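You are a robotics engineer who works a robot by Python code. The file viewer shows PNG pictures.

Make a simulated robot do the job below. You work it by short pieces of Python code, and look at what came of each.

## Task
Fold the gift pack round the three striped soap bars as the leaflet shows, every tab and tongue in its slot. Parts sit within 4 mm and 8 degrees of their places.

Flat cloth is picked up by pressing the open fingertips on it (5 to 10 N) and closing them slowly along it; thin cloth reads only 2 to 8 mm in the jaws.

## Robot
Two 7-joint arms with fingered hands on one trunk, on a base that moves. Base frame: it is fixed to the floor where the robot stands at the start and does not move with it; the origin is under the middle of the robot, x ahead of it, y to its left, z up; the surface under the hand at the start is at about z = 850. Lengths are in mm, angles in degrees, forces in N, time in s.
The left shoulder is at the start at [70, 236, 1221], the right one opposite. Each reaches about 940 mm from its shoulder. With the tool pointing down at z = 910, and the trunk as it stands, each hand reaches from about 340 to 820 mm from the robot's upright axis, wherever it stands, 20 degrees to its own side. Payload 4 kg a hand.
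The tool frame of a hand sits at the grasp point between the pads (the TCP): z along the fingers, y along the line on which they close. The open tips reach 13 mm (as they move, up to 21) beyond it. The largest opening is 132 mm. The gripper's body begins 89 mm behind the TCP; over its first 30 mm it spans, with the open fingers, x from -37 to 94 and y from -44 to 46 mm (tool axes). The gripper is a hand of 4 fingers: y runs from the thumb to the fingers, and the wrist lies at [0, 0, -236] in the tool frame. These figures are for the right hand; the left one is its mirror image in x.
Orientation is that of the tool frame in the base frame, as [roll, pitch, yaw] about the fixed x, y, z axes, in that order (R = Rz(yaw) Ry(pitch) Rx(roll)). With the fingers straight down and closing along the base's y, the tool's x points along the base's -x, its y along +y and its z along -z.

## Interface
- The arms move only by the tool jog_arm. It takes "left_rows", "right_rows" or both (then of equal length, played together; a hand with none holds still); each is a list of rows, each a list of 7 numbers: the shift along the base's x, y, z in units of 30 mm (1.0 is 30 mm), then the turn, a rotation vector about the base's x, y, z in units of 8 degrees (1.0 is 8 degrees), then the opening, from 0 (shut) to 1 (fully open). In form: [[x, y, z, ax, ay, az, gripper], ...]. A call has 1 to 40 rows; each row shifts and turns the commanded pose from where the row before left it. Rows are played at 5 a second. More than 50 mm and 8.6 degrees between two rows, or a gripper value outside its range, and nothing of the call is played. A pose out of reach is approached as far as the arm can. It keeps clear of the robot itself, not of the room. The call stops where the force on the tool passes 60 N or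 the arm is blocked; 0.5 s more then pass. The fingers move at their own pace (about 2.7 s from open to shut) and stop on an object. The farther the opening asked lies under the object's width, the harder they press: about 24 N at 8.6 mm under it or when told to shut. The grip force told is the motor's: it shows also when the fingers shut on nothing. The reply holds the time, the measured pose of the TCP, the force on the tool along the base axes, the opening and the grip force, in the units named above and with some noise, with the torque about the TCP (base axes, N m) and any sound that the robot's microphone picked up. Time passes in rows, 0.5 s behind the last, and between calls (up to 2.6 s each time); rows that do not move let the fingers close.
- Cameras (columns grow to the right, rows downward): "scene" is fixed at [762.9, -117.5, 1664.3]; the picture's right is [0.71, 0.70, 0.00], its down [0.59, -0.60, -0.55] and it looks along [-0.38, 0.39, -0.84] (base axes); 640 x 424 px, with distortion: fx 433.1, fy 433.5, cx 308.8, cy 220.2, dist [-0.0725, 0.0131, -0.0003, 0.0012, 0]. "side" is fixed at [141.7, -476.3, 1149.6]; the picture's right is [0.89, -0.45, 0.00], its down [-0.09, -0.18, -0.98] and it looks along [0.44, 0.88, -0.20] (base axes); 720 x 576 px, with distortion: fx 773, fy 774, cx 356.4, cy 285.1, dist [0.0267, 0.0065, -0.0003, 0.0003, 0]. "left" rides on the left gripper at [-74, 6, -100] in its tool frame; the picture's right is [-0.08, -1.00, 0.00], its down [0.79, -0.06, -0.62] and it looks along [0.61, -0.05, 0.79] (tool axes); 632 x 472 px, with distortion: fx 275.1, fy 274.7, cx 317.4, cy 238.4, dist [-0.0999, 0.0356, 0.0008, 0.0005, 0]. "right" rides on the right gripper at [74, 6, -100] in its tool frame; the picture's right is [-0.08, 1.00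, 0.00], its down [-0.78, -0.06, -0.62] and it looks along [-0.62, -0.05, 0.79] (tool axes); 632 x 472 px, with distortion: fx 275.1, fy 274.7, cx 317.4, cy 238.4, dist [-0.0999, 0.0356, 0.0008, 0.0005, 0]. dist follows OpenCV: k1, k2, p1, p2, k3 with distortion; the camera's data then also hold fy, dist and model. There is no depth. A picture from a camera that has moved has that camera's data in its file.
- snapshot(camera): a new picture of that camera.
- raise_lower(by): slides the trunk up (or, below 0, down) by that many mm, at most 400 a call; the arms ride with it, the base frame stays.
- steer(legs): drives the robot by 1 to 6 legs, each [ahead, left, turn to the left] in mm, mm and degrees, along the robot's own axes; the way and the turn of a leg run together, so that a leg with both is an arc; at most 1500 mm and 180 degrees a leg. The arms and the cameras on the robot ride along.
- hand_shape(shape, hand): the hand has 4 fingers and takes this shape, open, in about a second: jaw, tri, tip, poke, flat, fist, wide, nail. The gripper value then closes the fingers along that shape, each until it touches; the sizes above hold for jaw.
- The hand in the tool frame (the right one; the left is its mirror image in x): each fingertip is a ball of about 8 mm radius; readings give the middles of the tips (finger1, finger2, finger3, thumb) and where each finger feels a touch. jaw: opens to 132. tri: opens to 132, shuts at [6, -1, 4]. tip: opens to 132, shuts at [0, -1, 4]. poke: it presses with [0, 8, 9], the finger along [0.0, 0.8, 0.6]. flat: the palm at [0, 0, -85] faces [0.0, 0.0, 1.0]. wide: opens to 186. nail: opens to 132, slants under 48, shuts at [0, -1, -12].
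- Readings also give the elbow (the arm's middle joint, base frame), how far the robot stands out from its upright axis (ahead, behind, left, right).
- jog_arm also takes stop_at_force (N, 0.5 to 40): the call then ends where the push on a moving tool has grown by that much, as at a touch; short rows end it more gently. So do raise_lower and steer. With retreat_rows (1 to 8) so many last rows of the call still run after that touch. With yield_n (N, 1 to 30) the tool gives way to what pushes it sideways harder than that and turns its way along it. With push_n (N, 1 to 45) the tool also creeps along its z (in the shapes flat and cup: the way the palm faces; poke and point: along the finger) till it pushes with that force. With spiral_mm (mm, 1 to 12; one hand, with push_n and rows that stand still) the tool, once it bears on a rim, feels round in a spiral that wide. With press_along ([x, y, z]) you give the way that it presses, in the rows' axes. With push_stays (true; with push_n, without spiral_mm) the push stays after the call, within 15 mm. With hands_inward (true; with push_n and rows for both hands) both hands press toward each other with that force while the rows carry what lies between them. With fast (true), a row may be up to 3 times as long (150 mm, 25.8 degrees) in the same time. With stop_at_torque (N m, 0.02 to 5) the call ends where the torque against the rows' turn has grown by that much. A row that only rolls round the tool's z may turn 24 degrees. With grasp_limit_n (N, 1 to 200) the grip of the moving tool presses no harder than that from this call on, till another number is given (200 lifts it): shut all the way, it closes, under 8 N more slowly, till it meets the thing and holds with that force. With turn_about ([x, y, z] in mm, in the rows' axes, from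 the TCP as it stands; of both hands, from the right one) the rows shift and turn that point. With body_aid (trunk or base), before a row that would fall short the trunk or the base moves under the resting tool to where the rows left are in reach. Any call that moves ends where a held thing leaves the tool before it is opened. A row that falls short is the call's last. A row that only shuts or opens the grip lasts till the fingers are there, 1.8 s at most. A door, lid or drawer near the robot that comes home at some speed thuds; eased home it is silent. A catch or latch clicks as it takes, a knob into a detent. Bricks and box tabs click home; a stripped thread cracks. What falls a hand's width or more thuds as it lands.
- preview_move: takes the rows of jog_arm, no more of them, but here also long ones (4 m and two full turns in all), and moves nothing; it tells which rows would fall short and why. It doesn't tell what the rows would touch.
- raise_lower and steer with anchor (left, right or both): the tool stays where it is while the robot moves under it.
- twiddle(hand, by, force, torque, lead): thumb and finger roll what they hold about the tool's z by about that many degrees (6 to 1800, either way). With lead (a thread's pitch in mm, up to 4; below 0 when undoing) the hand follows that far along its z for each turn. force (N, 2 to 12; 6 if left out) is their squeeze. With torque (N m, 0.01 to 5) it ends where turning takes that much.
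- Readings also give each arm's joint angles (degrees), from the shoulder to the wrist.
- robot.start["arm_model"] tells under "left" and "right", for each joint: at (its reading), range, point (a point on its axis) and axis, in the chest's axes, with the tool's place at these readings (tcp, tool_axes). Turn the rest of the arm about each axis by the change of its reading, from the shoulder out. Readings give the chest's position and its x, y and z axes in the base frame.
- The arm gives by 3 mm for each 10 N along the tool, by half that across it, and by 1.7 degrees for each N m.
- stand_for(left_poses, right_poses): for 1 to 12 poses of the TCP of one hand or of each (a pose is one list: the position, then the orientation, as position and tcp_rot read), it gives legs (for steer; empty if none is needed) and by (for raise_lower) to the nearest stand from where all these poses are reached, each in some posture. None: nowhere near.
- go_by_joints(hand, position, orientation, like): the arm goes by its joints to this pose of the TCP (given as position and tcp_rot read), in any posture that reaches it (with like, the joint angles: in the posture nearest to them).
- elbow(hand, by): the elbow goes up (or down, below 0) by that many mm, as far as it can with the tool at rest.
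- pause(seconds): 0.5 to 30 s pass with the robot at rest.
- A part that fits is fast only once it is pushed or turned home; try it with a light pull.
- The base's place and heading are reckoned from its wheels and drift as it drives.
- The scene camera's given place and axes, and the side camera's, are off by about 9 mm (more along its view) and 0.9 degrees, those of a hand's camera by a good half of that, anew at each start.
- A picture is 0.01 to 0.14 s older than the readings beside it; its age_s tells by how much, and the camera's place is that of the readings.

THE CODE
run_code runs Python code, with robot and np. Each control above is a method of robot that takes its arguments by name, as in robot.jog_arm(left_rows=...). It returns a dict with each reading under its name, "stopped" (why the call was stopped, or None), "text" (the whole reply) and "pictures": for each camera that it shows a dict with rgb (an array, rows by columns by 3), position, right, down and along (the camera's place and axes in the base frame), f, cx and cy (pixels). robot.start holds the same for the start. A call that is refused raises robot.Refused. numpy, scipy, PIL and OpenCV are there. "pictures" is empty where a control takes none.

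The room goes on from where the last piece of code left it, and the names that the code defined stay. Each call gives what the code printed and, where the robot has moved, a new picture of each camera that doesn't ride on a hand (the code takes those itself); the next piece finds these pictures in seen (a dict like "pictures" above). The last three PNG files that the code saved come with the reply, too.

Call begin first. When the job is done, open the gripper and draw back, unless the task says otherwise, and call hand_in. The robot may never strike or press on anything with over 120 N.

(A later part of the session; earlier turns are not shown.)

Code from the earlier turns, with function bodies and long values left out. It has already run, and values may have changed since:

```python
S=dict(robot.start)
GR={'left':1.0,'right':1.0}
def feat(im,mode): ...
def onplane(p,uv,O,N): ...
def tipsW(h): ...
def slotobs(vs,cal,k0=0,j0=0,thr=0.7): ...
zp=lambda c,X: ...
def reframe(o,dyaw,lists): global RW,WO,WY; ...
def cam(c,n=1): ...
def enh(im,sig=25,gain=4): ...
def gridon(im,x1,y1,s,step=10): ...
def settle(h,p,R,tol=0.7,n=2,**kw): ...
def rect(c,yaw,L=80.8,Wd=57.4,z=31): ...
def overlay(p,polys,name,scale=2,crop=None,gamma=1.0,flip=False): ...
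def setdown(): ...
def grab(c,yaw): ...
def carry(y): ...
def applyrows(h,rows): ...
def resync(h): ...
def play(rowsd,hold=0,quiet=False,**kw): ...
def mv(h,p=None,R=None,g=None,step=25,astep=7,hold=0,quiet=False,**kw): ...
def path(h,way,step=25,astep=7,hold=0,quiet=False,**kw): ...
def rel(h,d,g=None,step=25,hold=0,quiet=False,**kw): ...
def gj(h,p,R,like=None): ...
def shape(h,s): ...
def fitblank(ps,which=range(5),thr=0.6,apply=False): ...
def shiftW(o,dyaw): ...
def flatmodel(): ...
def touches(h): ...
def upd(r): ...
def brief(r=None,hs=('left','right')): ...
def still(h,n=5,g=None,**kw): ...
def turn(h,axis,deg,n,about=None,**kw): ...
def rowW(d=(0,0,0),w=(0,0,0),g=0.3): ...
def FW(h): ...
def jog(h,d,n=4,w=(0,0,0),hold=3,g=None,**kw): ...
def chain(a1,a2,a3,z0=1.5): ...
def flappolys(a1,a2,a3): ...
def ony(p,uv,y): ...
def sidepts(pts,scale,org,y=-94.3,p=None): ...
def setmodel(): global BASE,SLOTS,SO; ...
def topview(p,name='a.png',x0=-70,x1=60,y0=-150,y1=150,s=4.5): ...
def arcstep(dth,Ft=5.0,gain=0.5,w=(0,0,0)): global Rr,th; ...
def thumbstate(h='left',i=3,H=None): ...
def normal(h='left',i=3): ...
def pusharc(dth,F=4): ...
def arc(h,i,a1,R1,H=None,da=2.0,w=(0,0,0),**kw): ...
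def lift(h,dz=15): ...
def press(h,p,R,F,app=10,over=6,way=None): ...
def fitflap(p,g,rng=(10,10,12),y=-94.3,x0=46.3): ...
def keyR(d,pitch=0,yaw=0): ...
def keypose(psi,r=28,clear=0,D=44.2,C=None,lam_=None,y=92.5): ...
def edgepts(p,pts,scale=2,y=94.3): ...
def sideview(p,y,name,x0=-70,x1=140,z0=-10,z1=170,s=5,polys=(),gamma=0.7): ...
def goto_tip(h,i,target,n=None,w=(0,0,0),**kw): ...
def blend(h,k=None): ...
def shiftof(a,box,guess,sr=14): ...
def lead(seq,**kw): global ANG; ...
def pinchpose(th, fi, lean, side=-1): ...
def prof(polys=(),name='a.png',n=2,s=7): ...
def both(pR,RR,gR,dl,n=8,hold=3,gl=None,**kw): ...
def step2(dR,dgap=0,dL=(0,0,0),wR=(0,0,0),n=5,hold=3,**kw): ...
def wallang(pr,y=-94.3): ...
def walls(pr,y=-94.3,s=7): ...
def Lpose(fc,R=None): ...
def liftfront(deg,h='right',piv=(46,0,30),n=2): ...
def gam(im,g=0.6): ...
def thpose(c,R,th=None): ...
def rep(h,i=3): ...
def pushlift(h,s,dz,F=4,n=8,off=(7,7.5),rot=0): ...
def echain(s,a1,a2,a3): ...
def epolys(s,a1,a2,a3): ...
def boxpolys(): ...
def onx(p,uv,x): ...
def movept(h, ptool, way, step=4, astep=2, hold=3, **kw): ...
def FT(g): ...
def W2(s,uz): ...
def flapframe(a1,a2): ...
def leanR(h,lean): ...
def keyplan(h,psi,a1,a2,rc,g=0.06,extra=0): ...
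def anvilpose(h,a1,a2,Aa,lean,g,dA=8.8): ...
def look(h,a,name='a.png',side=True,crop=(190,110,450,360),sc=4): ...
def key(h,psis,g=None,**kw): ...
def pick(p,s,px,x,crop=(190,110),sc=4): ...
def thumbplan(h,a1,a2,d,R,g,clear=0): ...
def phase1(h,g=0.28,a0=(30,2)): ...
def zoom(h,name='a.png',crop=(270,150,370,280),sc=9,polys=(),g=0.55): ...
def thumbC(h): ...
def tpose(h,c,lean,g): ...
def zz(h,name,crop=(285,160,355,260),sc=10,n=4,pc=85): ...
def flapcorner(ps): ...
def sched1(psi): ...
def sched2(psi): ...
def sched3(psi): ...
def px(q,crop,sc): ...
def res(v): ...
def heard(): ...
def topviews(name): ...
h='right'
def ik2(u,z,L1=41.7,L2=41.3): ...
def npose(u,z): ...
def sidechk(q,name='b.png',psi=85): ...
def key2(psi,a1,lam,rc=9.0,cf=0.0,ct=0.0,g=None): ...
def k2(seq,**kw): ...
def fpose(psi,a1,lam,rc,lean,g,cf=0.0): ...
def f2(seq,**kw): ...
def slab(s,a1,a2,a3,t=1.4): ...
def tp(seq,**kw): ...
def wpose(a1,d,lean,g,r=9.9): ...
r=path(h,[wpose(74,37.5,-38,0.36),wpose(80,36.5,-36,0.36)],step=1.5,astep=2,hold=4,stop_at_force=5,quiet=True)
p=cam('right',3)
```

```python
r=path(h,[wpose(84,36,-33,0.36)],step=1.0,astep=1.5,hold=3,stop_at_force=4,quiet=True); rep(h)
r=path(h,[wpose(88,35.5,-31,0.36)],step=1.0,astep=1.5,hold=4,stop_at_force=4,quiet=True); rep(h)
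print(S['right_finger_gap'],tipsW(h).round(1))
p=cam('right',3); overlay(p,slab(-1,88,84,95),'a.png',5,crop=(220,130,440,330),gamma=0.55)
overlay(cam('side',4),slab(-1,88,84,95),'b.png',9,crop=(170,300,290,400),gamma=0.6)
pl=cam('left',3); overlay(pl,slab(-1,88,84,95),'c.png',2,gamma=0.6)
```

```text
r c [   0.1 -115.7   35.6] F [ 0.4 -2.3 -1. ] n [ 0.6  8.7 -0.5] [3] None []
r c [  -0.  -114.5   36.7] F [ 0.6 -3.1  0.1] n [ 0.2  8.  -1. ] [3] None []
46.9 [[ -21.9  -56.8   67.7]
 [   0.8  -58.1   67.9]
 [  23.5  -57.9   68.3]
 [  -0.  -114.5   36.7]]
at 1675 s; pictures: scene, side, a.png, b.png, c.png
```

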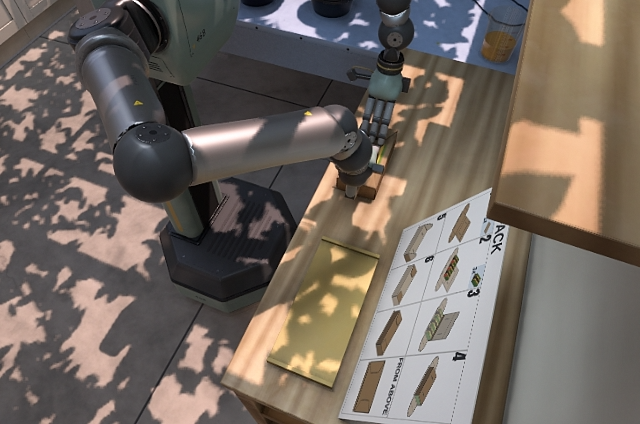

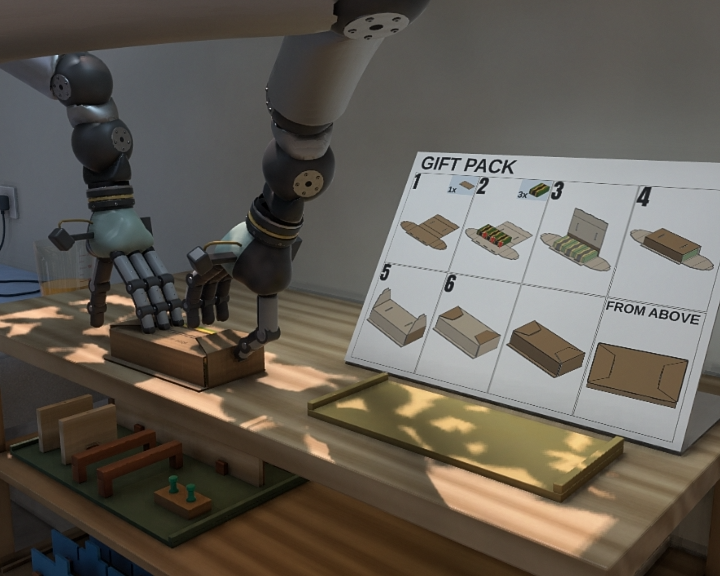

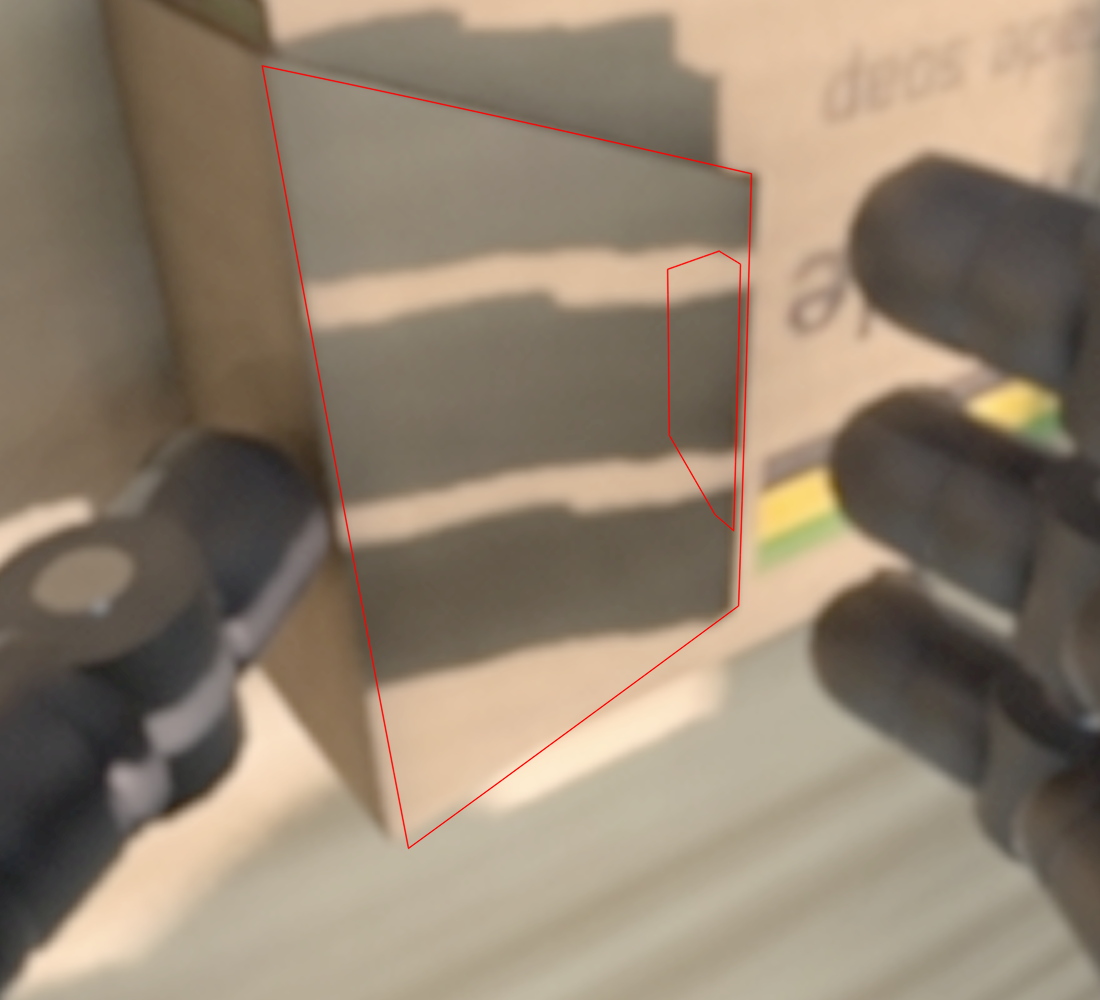

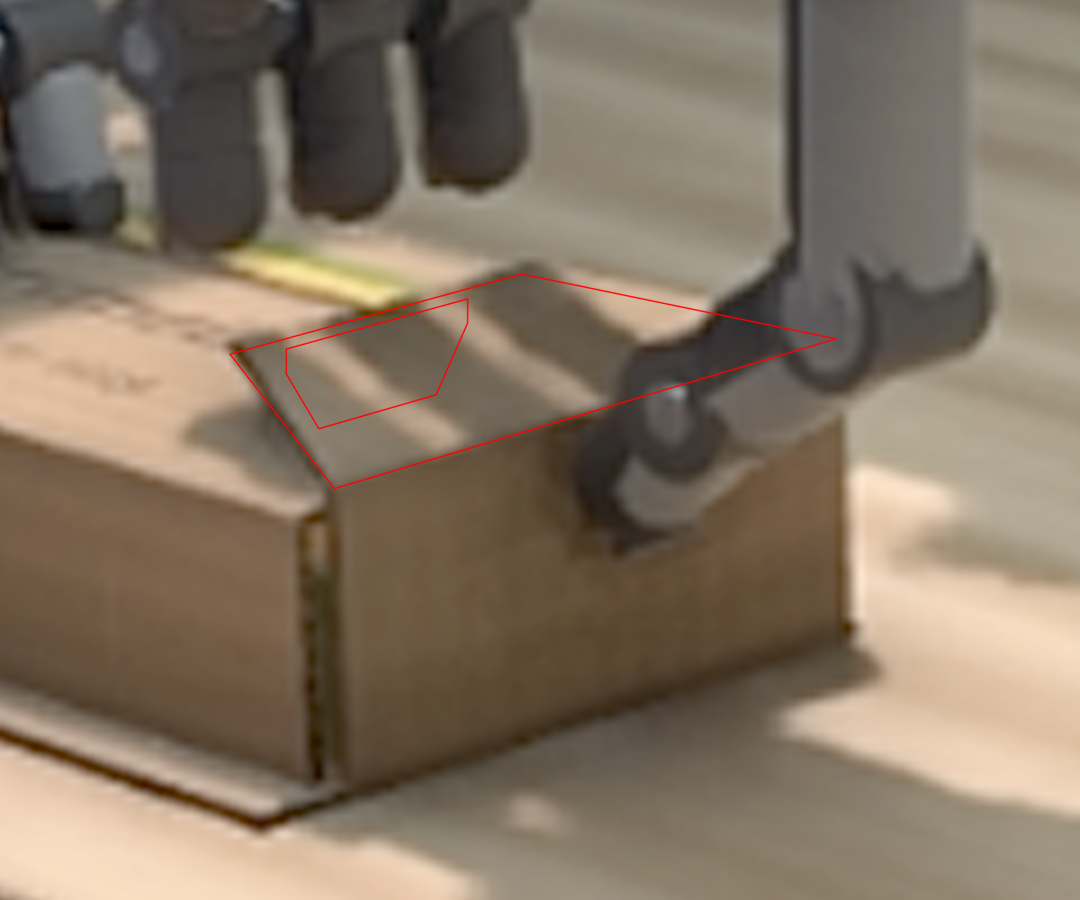

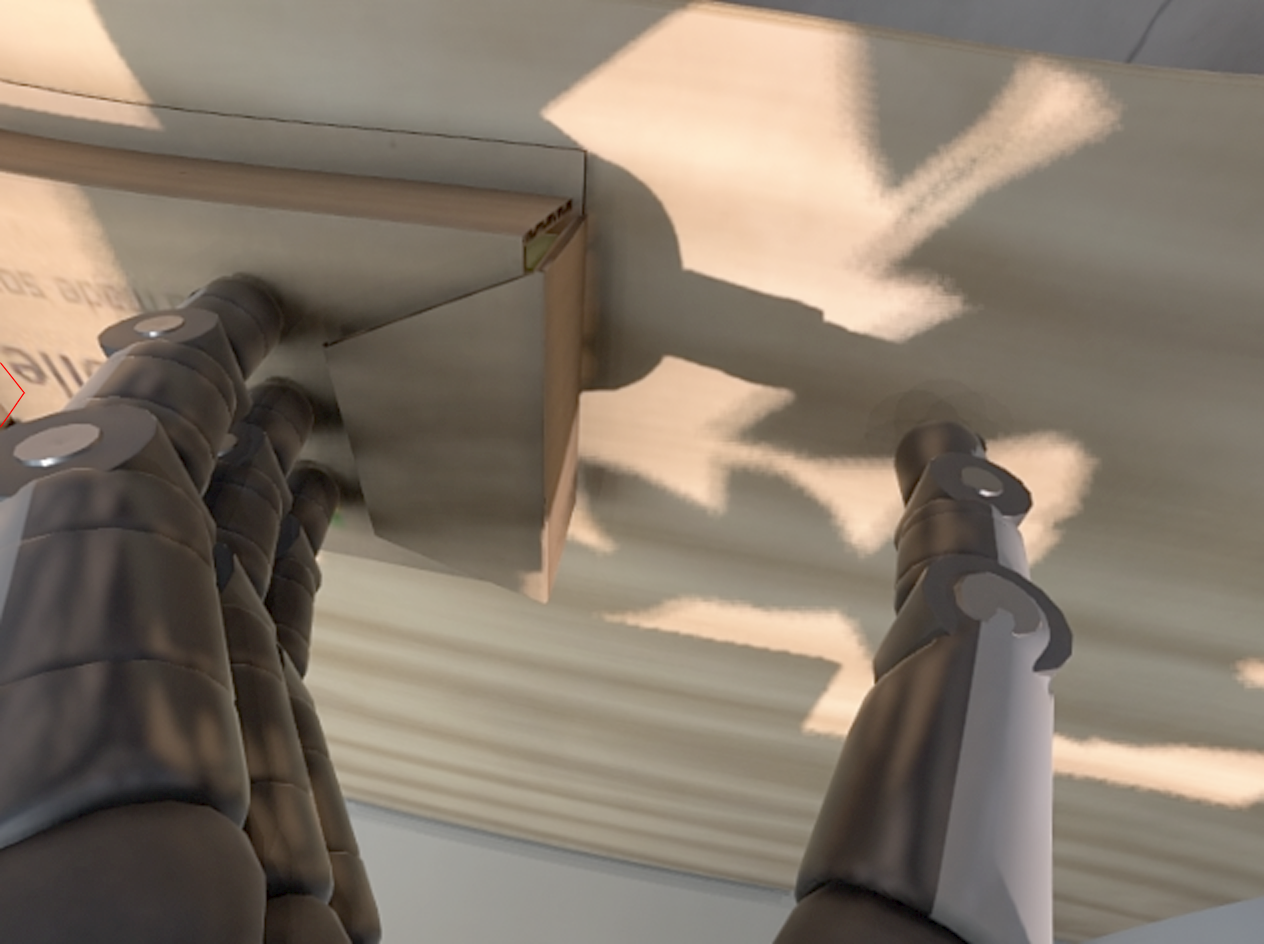

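```python
r=path(h,[wpose(88.5,36,-35,0.30),wpose(89,36.5,-36,0.245)],step=0.8,astep=1.0,hold=6,stop_at_force=4,quiet=True); rep(h)
print(S['right_finger_gap'],tipsW(h).round(1))
r=path(h,[wpose(89.5,36.5,-30,0.245)],step=0.8,astep=1.2,hold=4,stop_at_force=4,quiet=True); rep(h)
print(S['right_finger_gap'],tipsW(h).round(1)); rep('left',1)
p=cam('right',3); overlay(p,slab(-1,89,83,95),'a.png',5,crop=(220,130,440,330),gamma=0.55)
overlay(cam('side',4),slab(-1,89,83,95),'b.png',9,crop=(170,300,290,400),gamma=0.6)
```

```text
r c [   1.9 -113.    37.6] F [-0.1 -2.  -0.1] n [ 0.3  7.2 -0.8] [3] None []
31.0 [[ -21.3  -71.9   66.2]
 [   1.9  -71.6   66.4]
 [  24.9  -71.6   66. ]
 [   1.9 -113.    37.6]]
r c [   1.4 -113.3   37.2] F [ 0.1 -2.8  1. ] n [-0.   7.8 -0.3] [3] None []
31.1 [[ -21.9  -69.5   61.3]
 [   1.3  -69.2   61.5]
 [  24.3  -69.1   61.2]
 [   1.4 -113.3   37.2]]
l c [-0.3 27.8 46.1] F [-0.2  1.3 15.2] n [ 0.2 -0.3 -5.7] [0, 1, 2] None []
at 1681 s; pictures: scene, side, a.png, b.png
```

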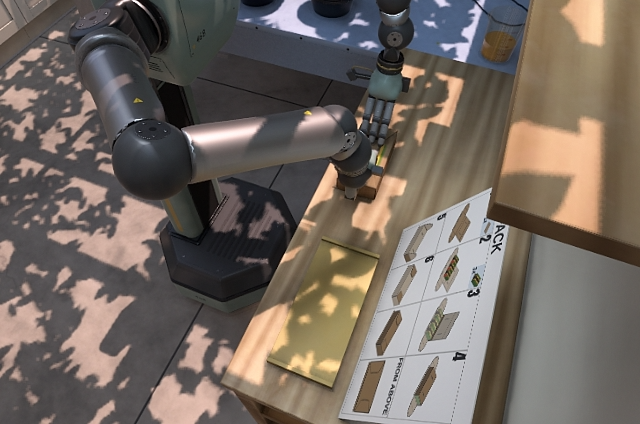

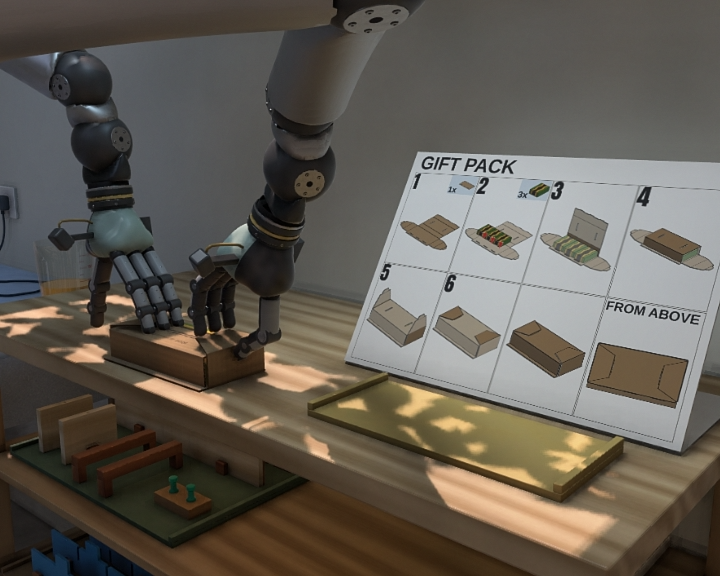

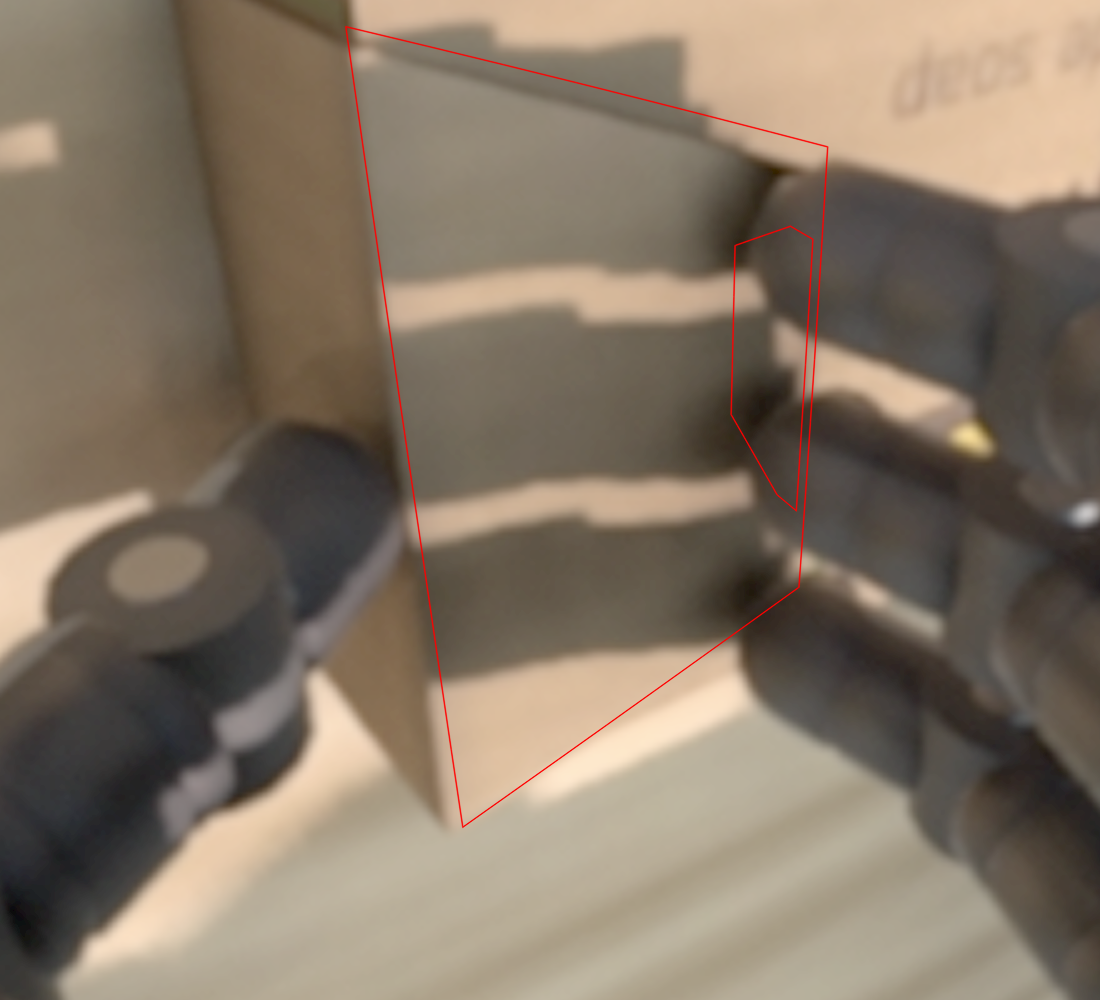

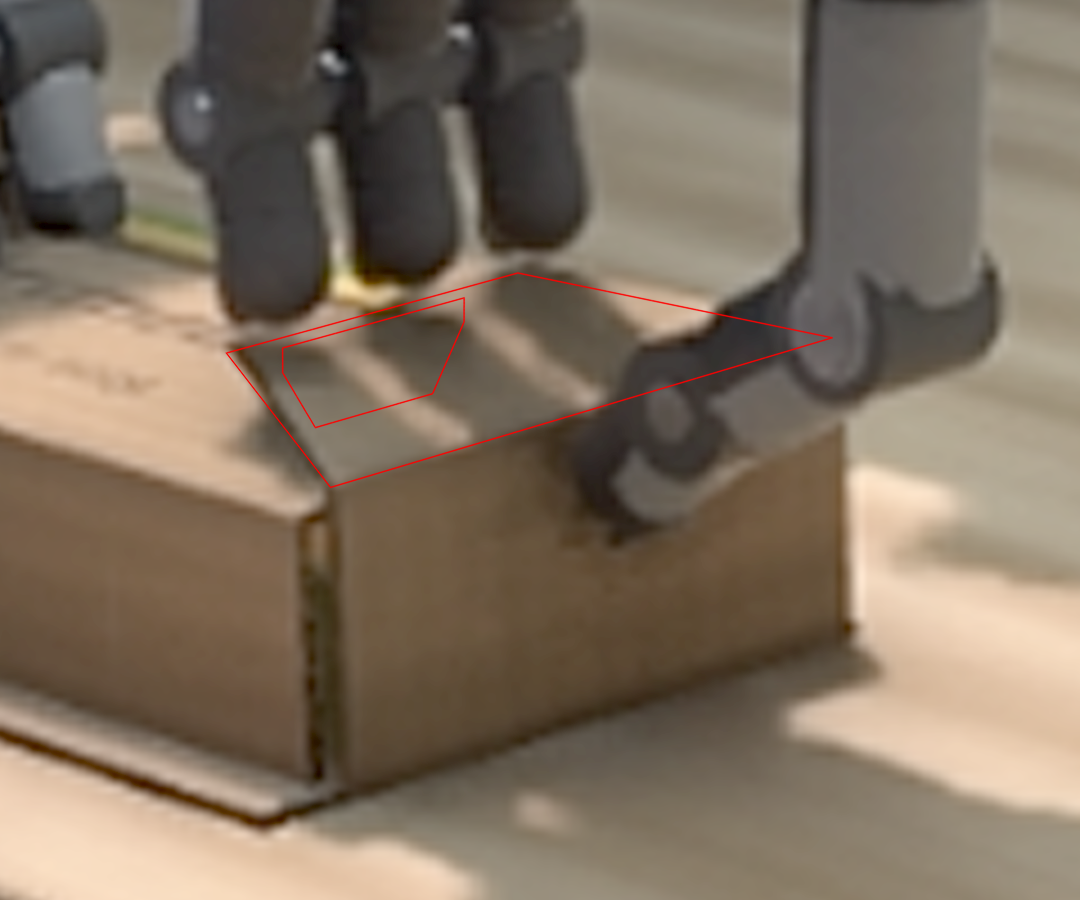

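```python
r=path(h,[wpose(91.5,36,-27,0.245)],step=0.8,astep=1.0,hold=4,stop_at_force=4,quiet=True); rep(h); print(tipsW(h).round(1))
p=cam('right',3); overlay(p,slab(-1,89.5,83,95),'a.png',5,crop=(220,130,440,330),gamma=0.55)
overlay(cam('side',4),slab(-1,89.5,83,95),'b.png',9,crop=(170,300,290,400),gamma=0.6)
```

```text
r c [   1.2 -113.3   39.6] F [-0.2 -4.4  1.5] n [-0.3  7.7 -1.4] [3] None []
[[ -22.   -67.9   59.9]
 [   1.2  -67.6   60. ]
 [  24.2  -67.6   59.7]
 [   1.2 -113.3   39.6]]
at 1683 s; pictures: scene, side, a.png, b.png
```

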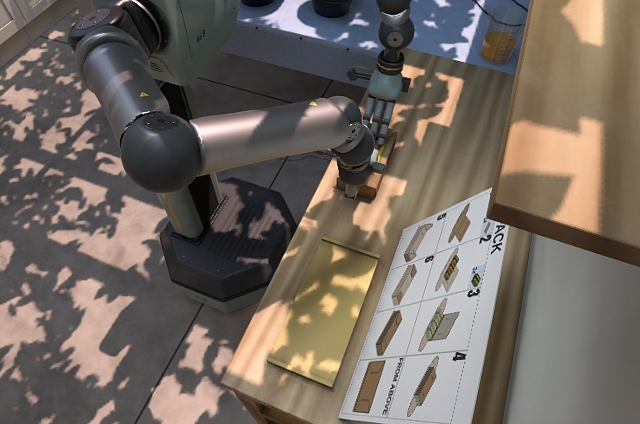

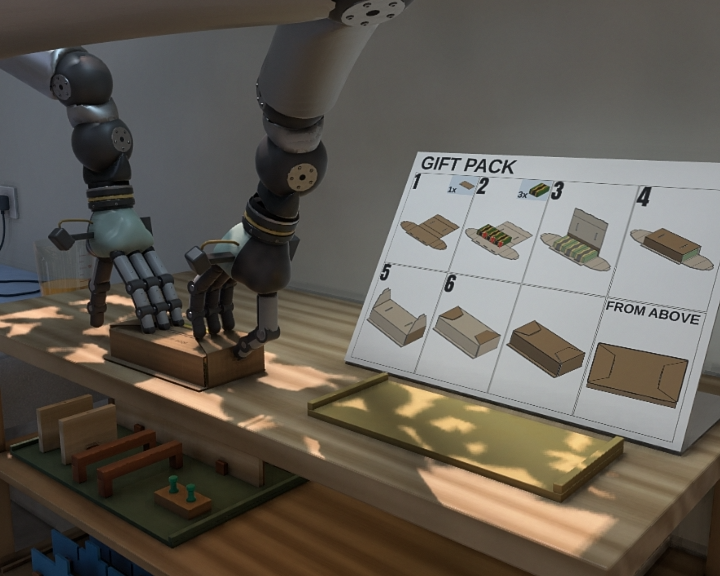

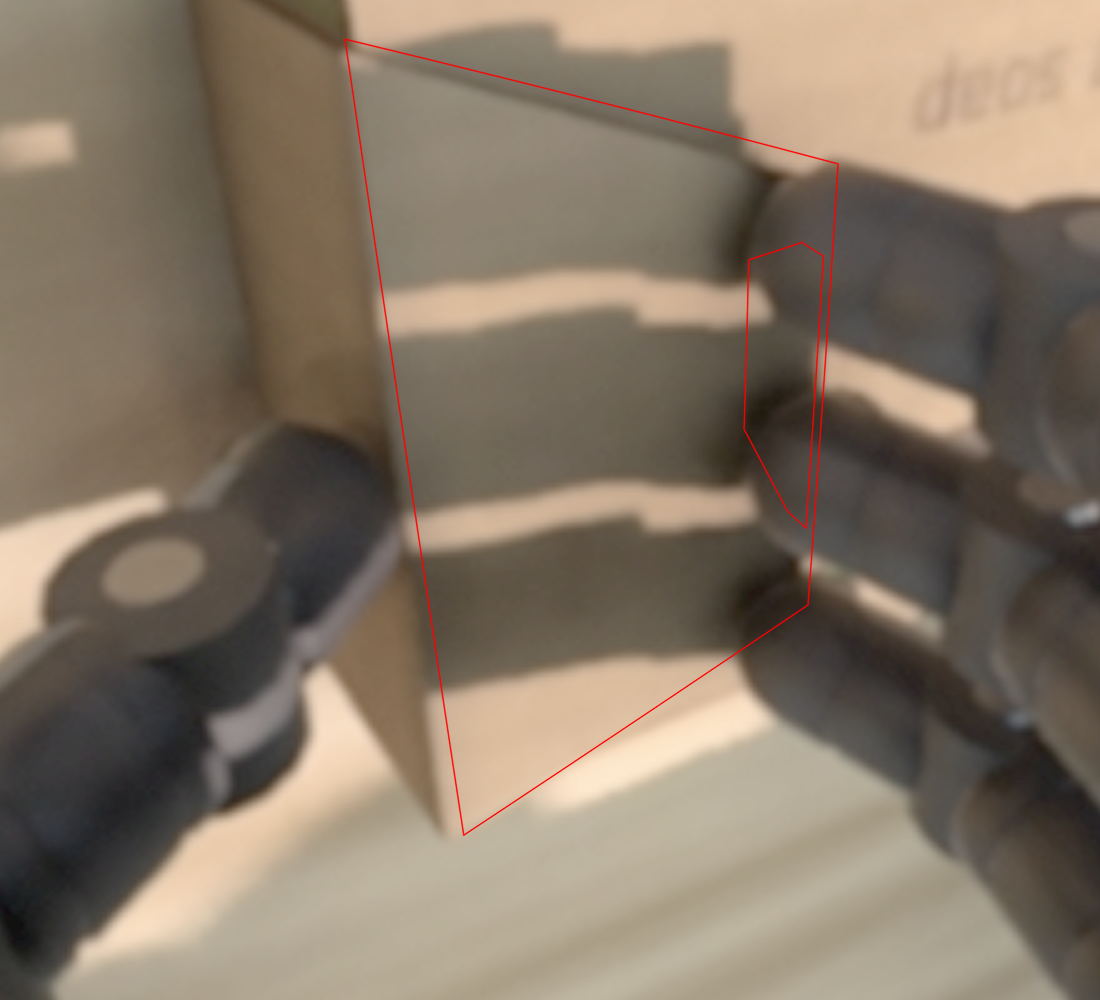

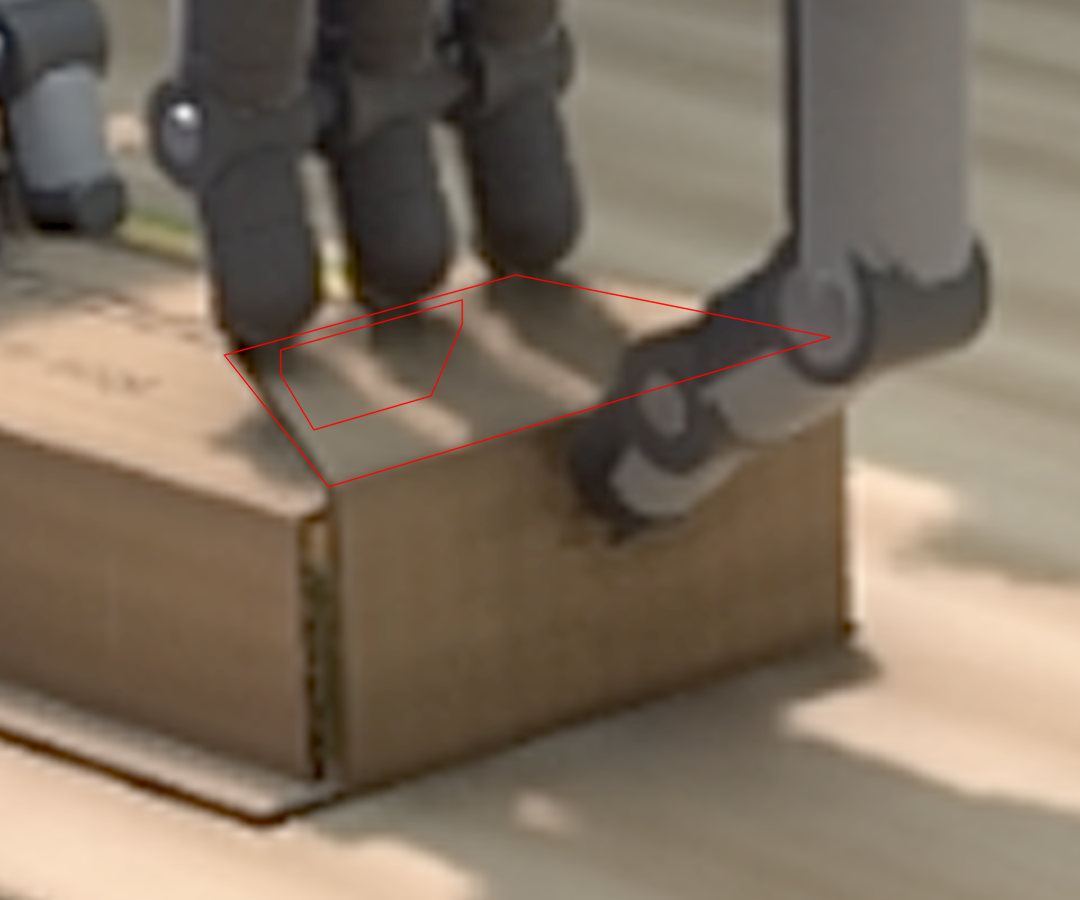

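```python
r=jog(h,(0,0,-3.5),n=5,hold=4,stop_at_force=6,quiet=True); rep(h); print(tipsW(h).round(1), normal(h,1))
p=cam('right',3); overlay(p,slab(-1,89,85,95),'a.png',5,crop=(220,130,440,330),gamma=0.55)
overlay(cam('side',4),slab(-1,89,85,95),'b.png',9,crop=(170,300,290,400),gamma=0.6)
```

```text
r c [   3.  -113.2   36.5] F [-0.3 -6.3  4.2] n [-0.2  7.2 -0.9] [3] None ['heard: click']
[[ -20.9  -67.7   57.3]
 [   2.3  -67.5   57.4]
 [  25.3  -67.6   57. ]
 [   3.  -113.2   36.5]] None
at 1685 s; pictures: scene, side, a.png, b.png
```

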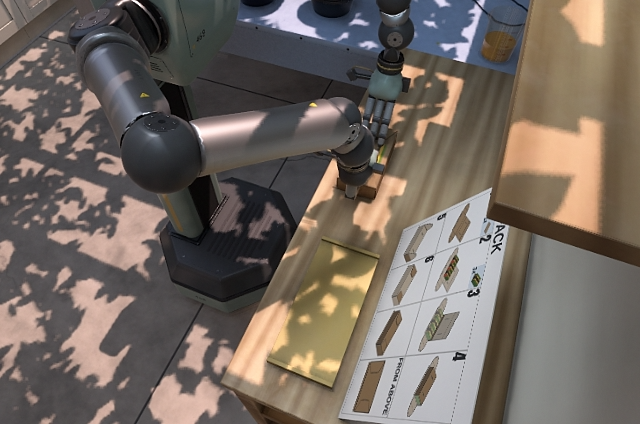

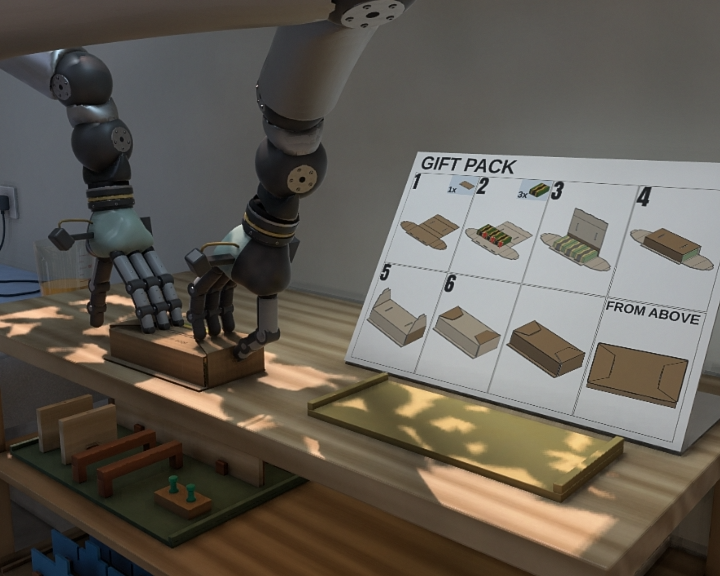

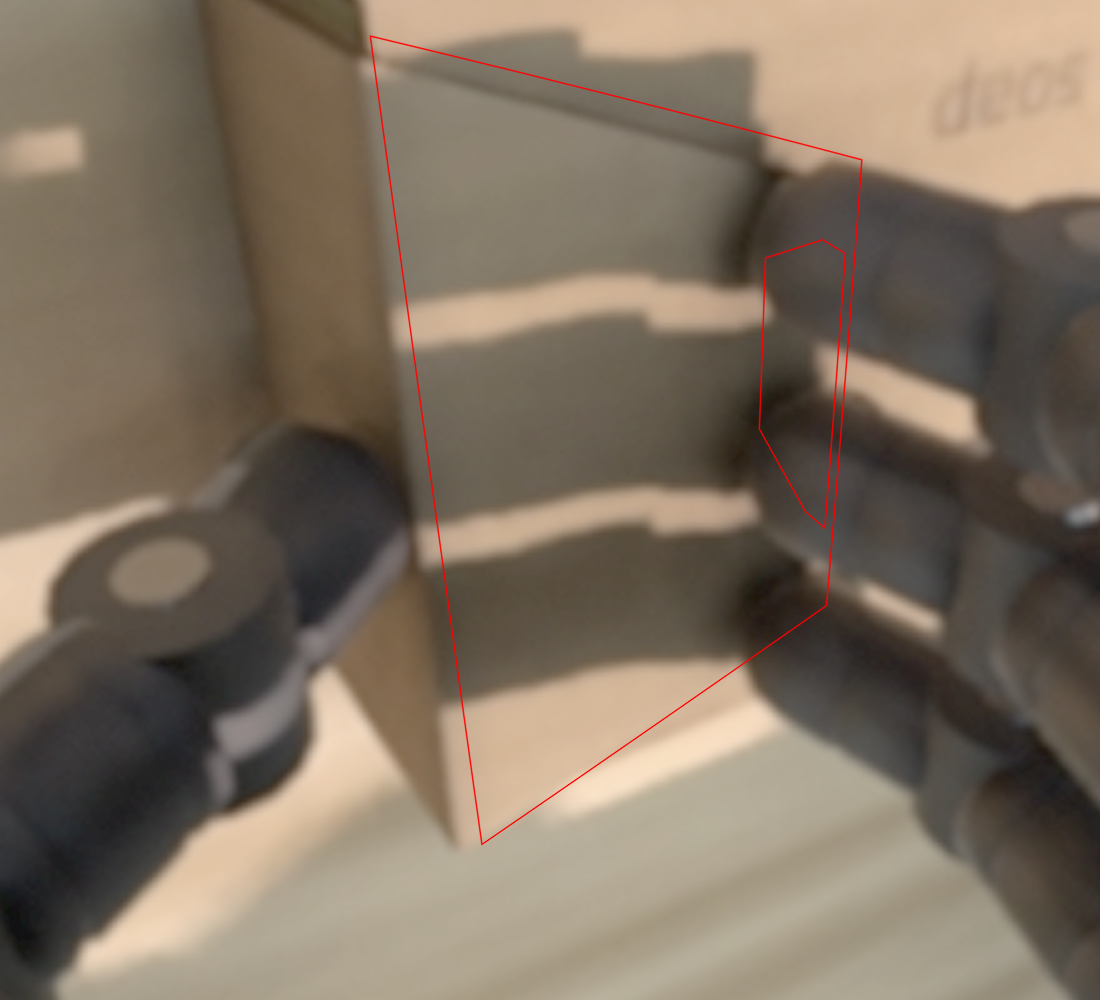

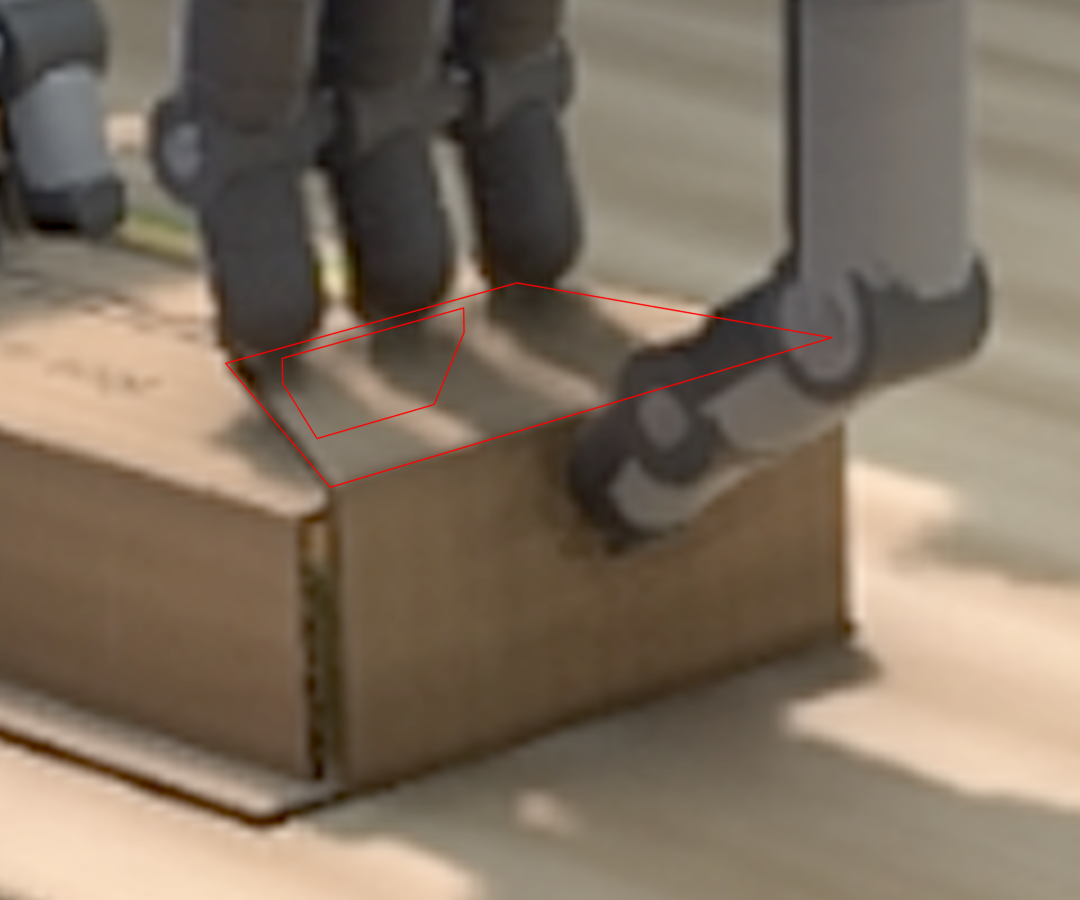

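```python
r=jog(h,(0,-0.8,-7.5),n=2,hold=6,quiet=True); rep(h); print(tipsW(h).round(1), normal(h,1))
p=cam('right',3); overlay(p,slab(-1,89,90,95),'a.png',5,crop=(220,130,440,330),gamma=0.55)
overlay(cam('side',4),slab(-1,89,90,95),'b.png',9,crop=(170,300,290,400),gamma=0.6)
```

```text
r c [   1.2 -113.5   30.3] F [-1.  -5.2  7.9] n [-0.6  6.9 -0.5] [0, 1, 3] None []
[[ -22.3  -68.    52.7]
 [   0.9  -67.7   52.8]
 [  23.9  -67.8   52.4]
 [   1.2 -113.5   30.3]] [-1.6  4.1 -9.9]
at 1687 s; pictures: scene, side, a.png, b.png
```

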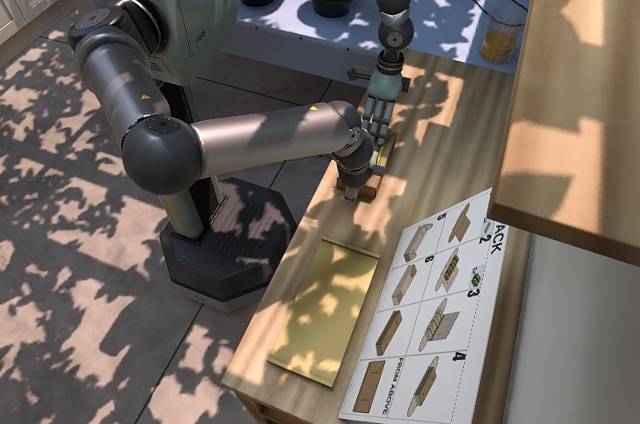

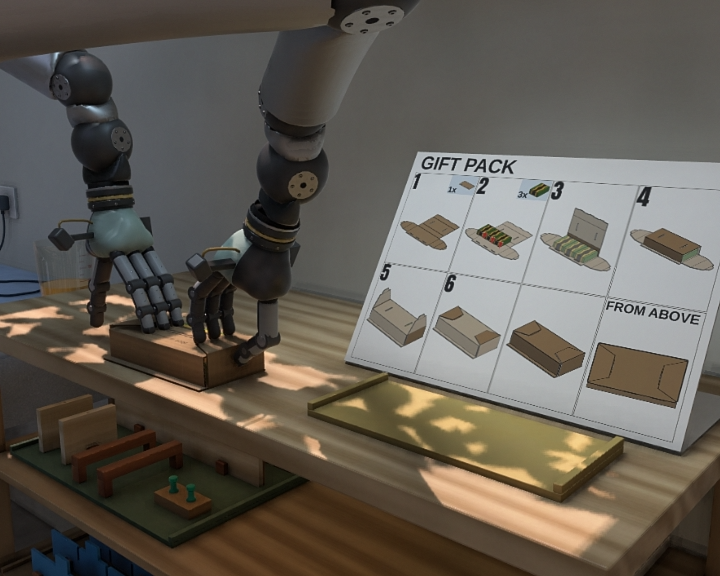

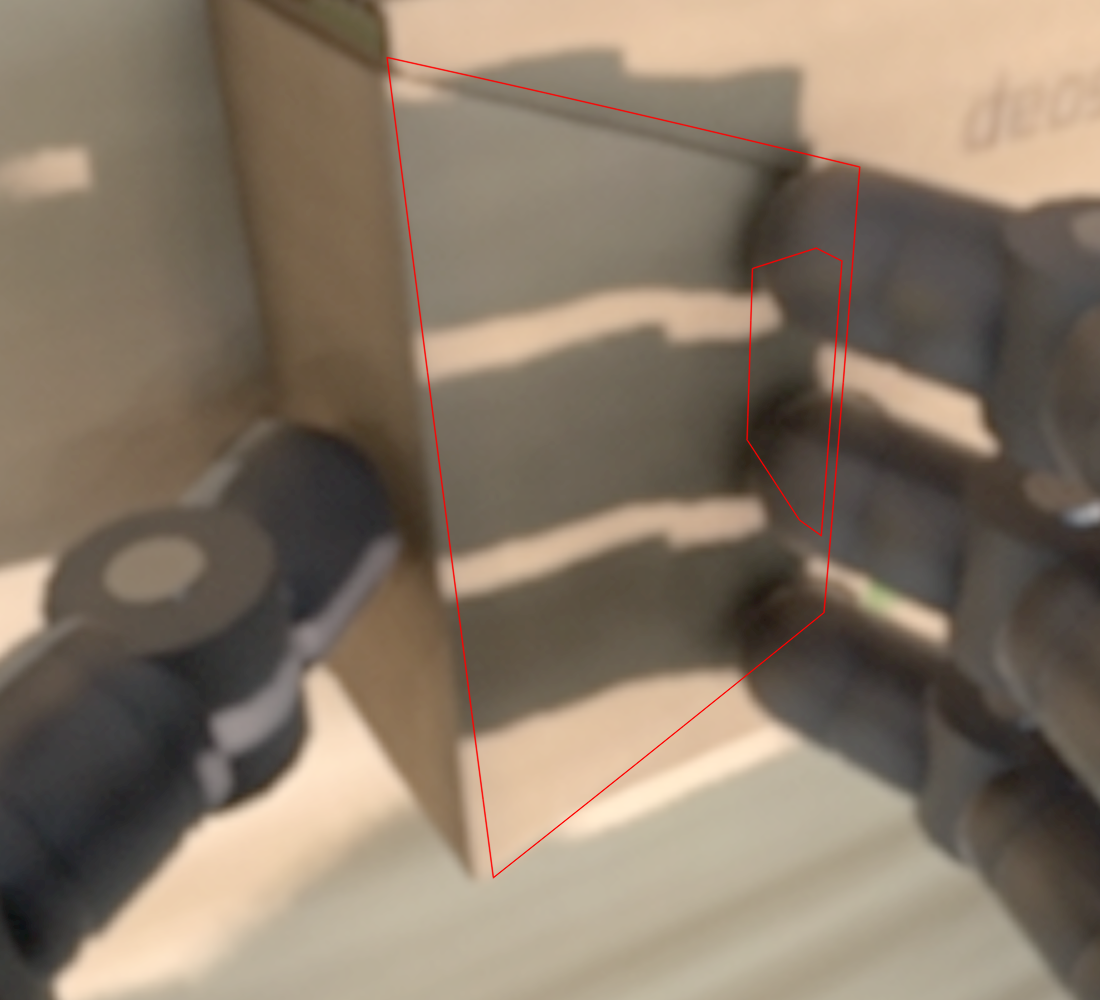

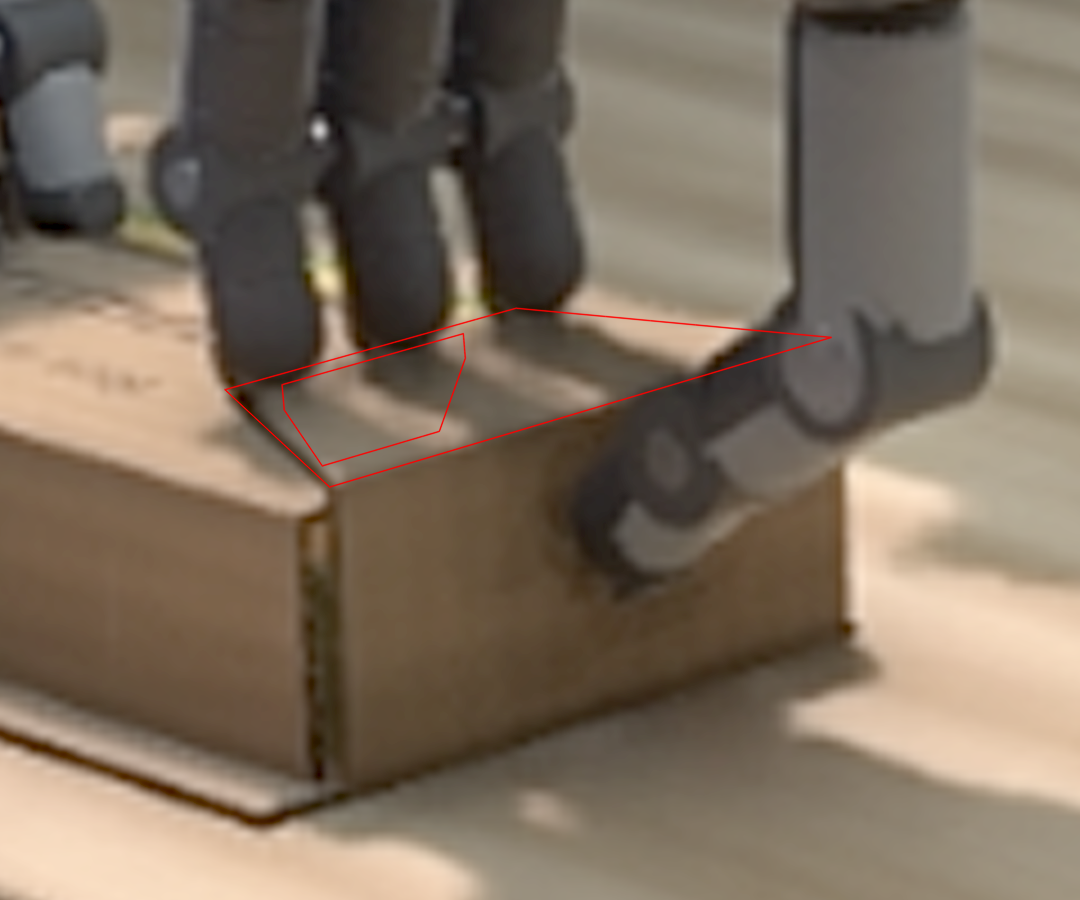

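```python
r=still(h,8,push_n=13,press_along=[0,0,-1],quiet=True); rep(h); print(tipsW(h).round(1))
resync(h)
r=rel(h,(0,-3,4),step=1.0,hold=2,quiet=True); rep(h)
r=rel(h,(0,-8,22),step=3.0,hold=3,quiet=True); rep(h)
p=cam('right',3); overlay(p,slab(-1,89,89,95),'a.png',5,crop=(240,130,440,330),gamma=0.55)
overlay(cam('side',4),slab(-1,89,89,95),'b.png',9,crop=(170,300,290,400),gamma=0.6)
```

```text
r c [   1.5 -113.7   29.9] F [-1.7 -6.4 12.6] n [-0.5  8.5  0.5] [0, 1, 2, 3] None []
[[ -21.   -67.5   52.4]
 [   1.1  -68.1   52.8]
 [  24.1  -68.1   52.5]
 [   1.5 -113.7   29.9]]
r c [   2.8 -113.5   31.3] F [ 1.3 -1.7  5.2] n [-0.6  8.2 -0.7] [0, 3] None []
  (resync right [-0.3  2.7 -5.1] )
r c [   1.1 -122.4   50.5] F [-0.3 -0.   0.1] n None [] None []
at 1694 s; pictures: scene, side, a.png, b.png
```

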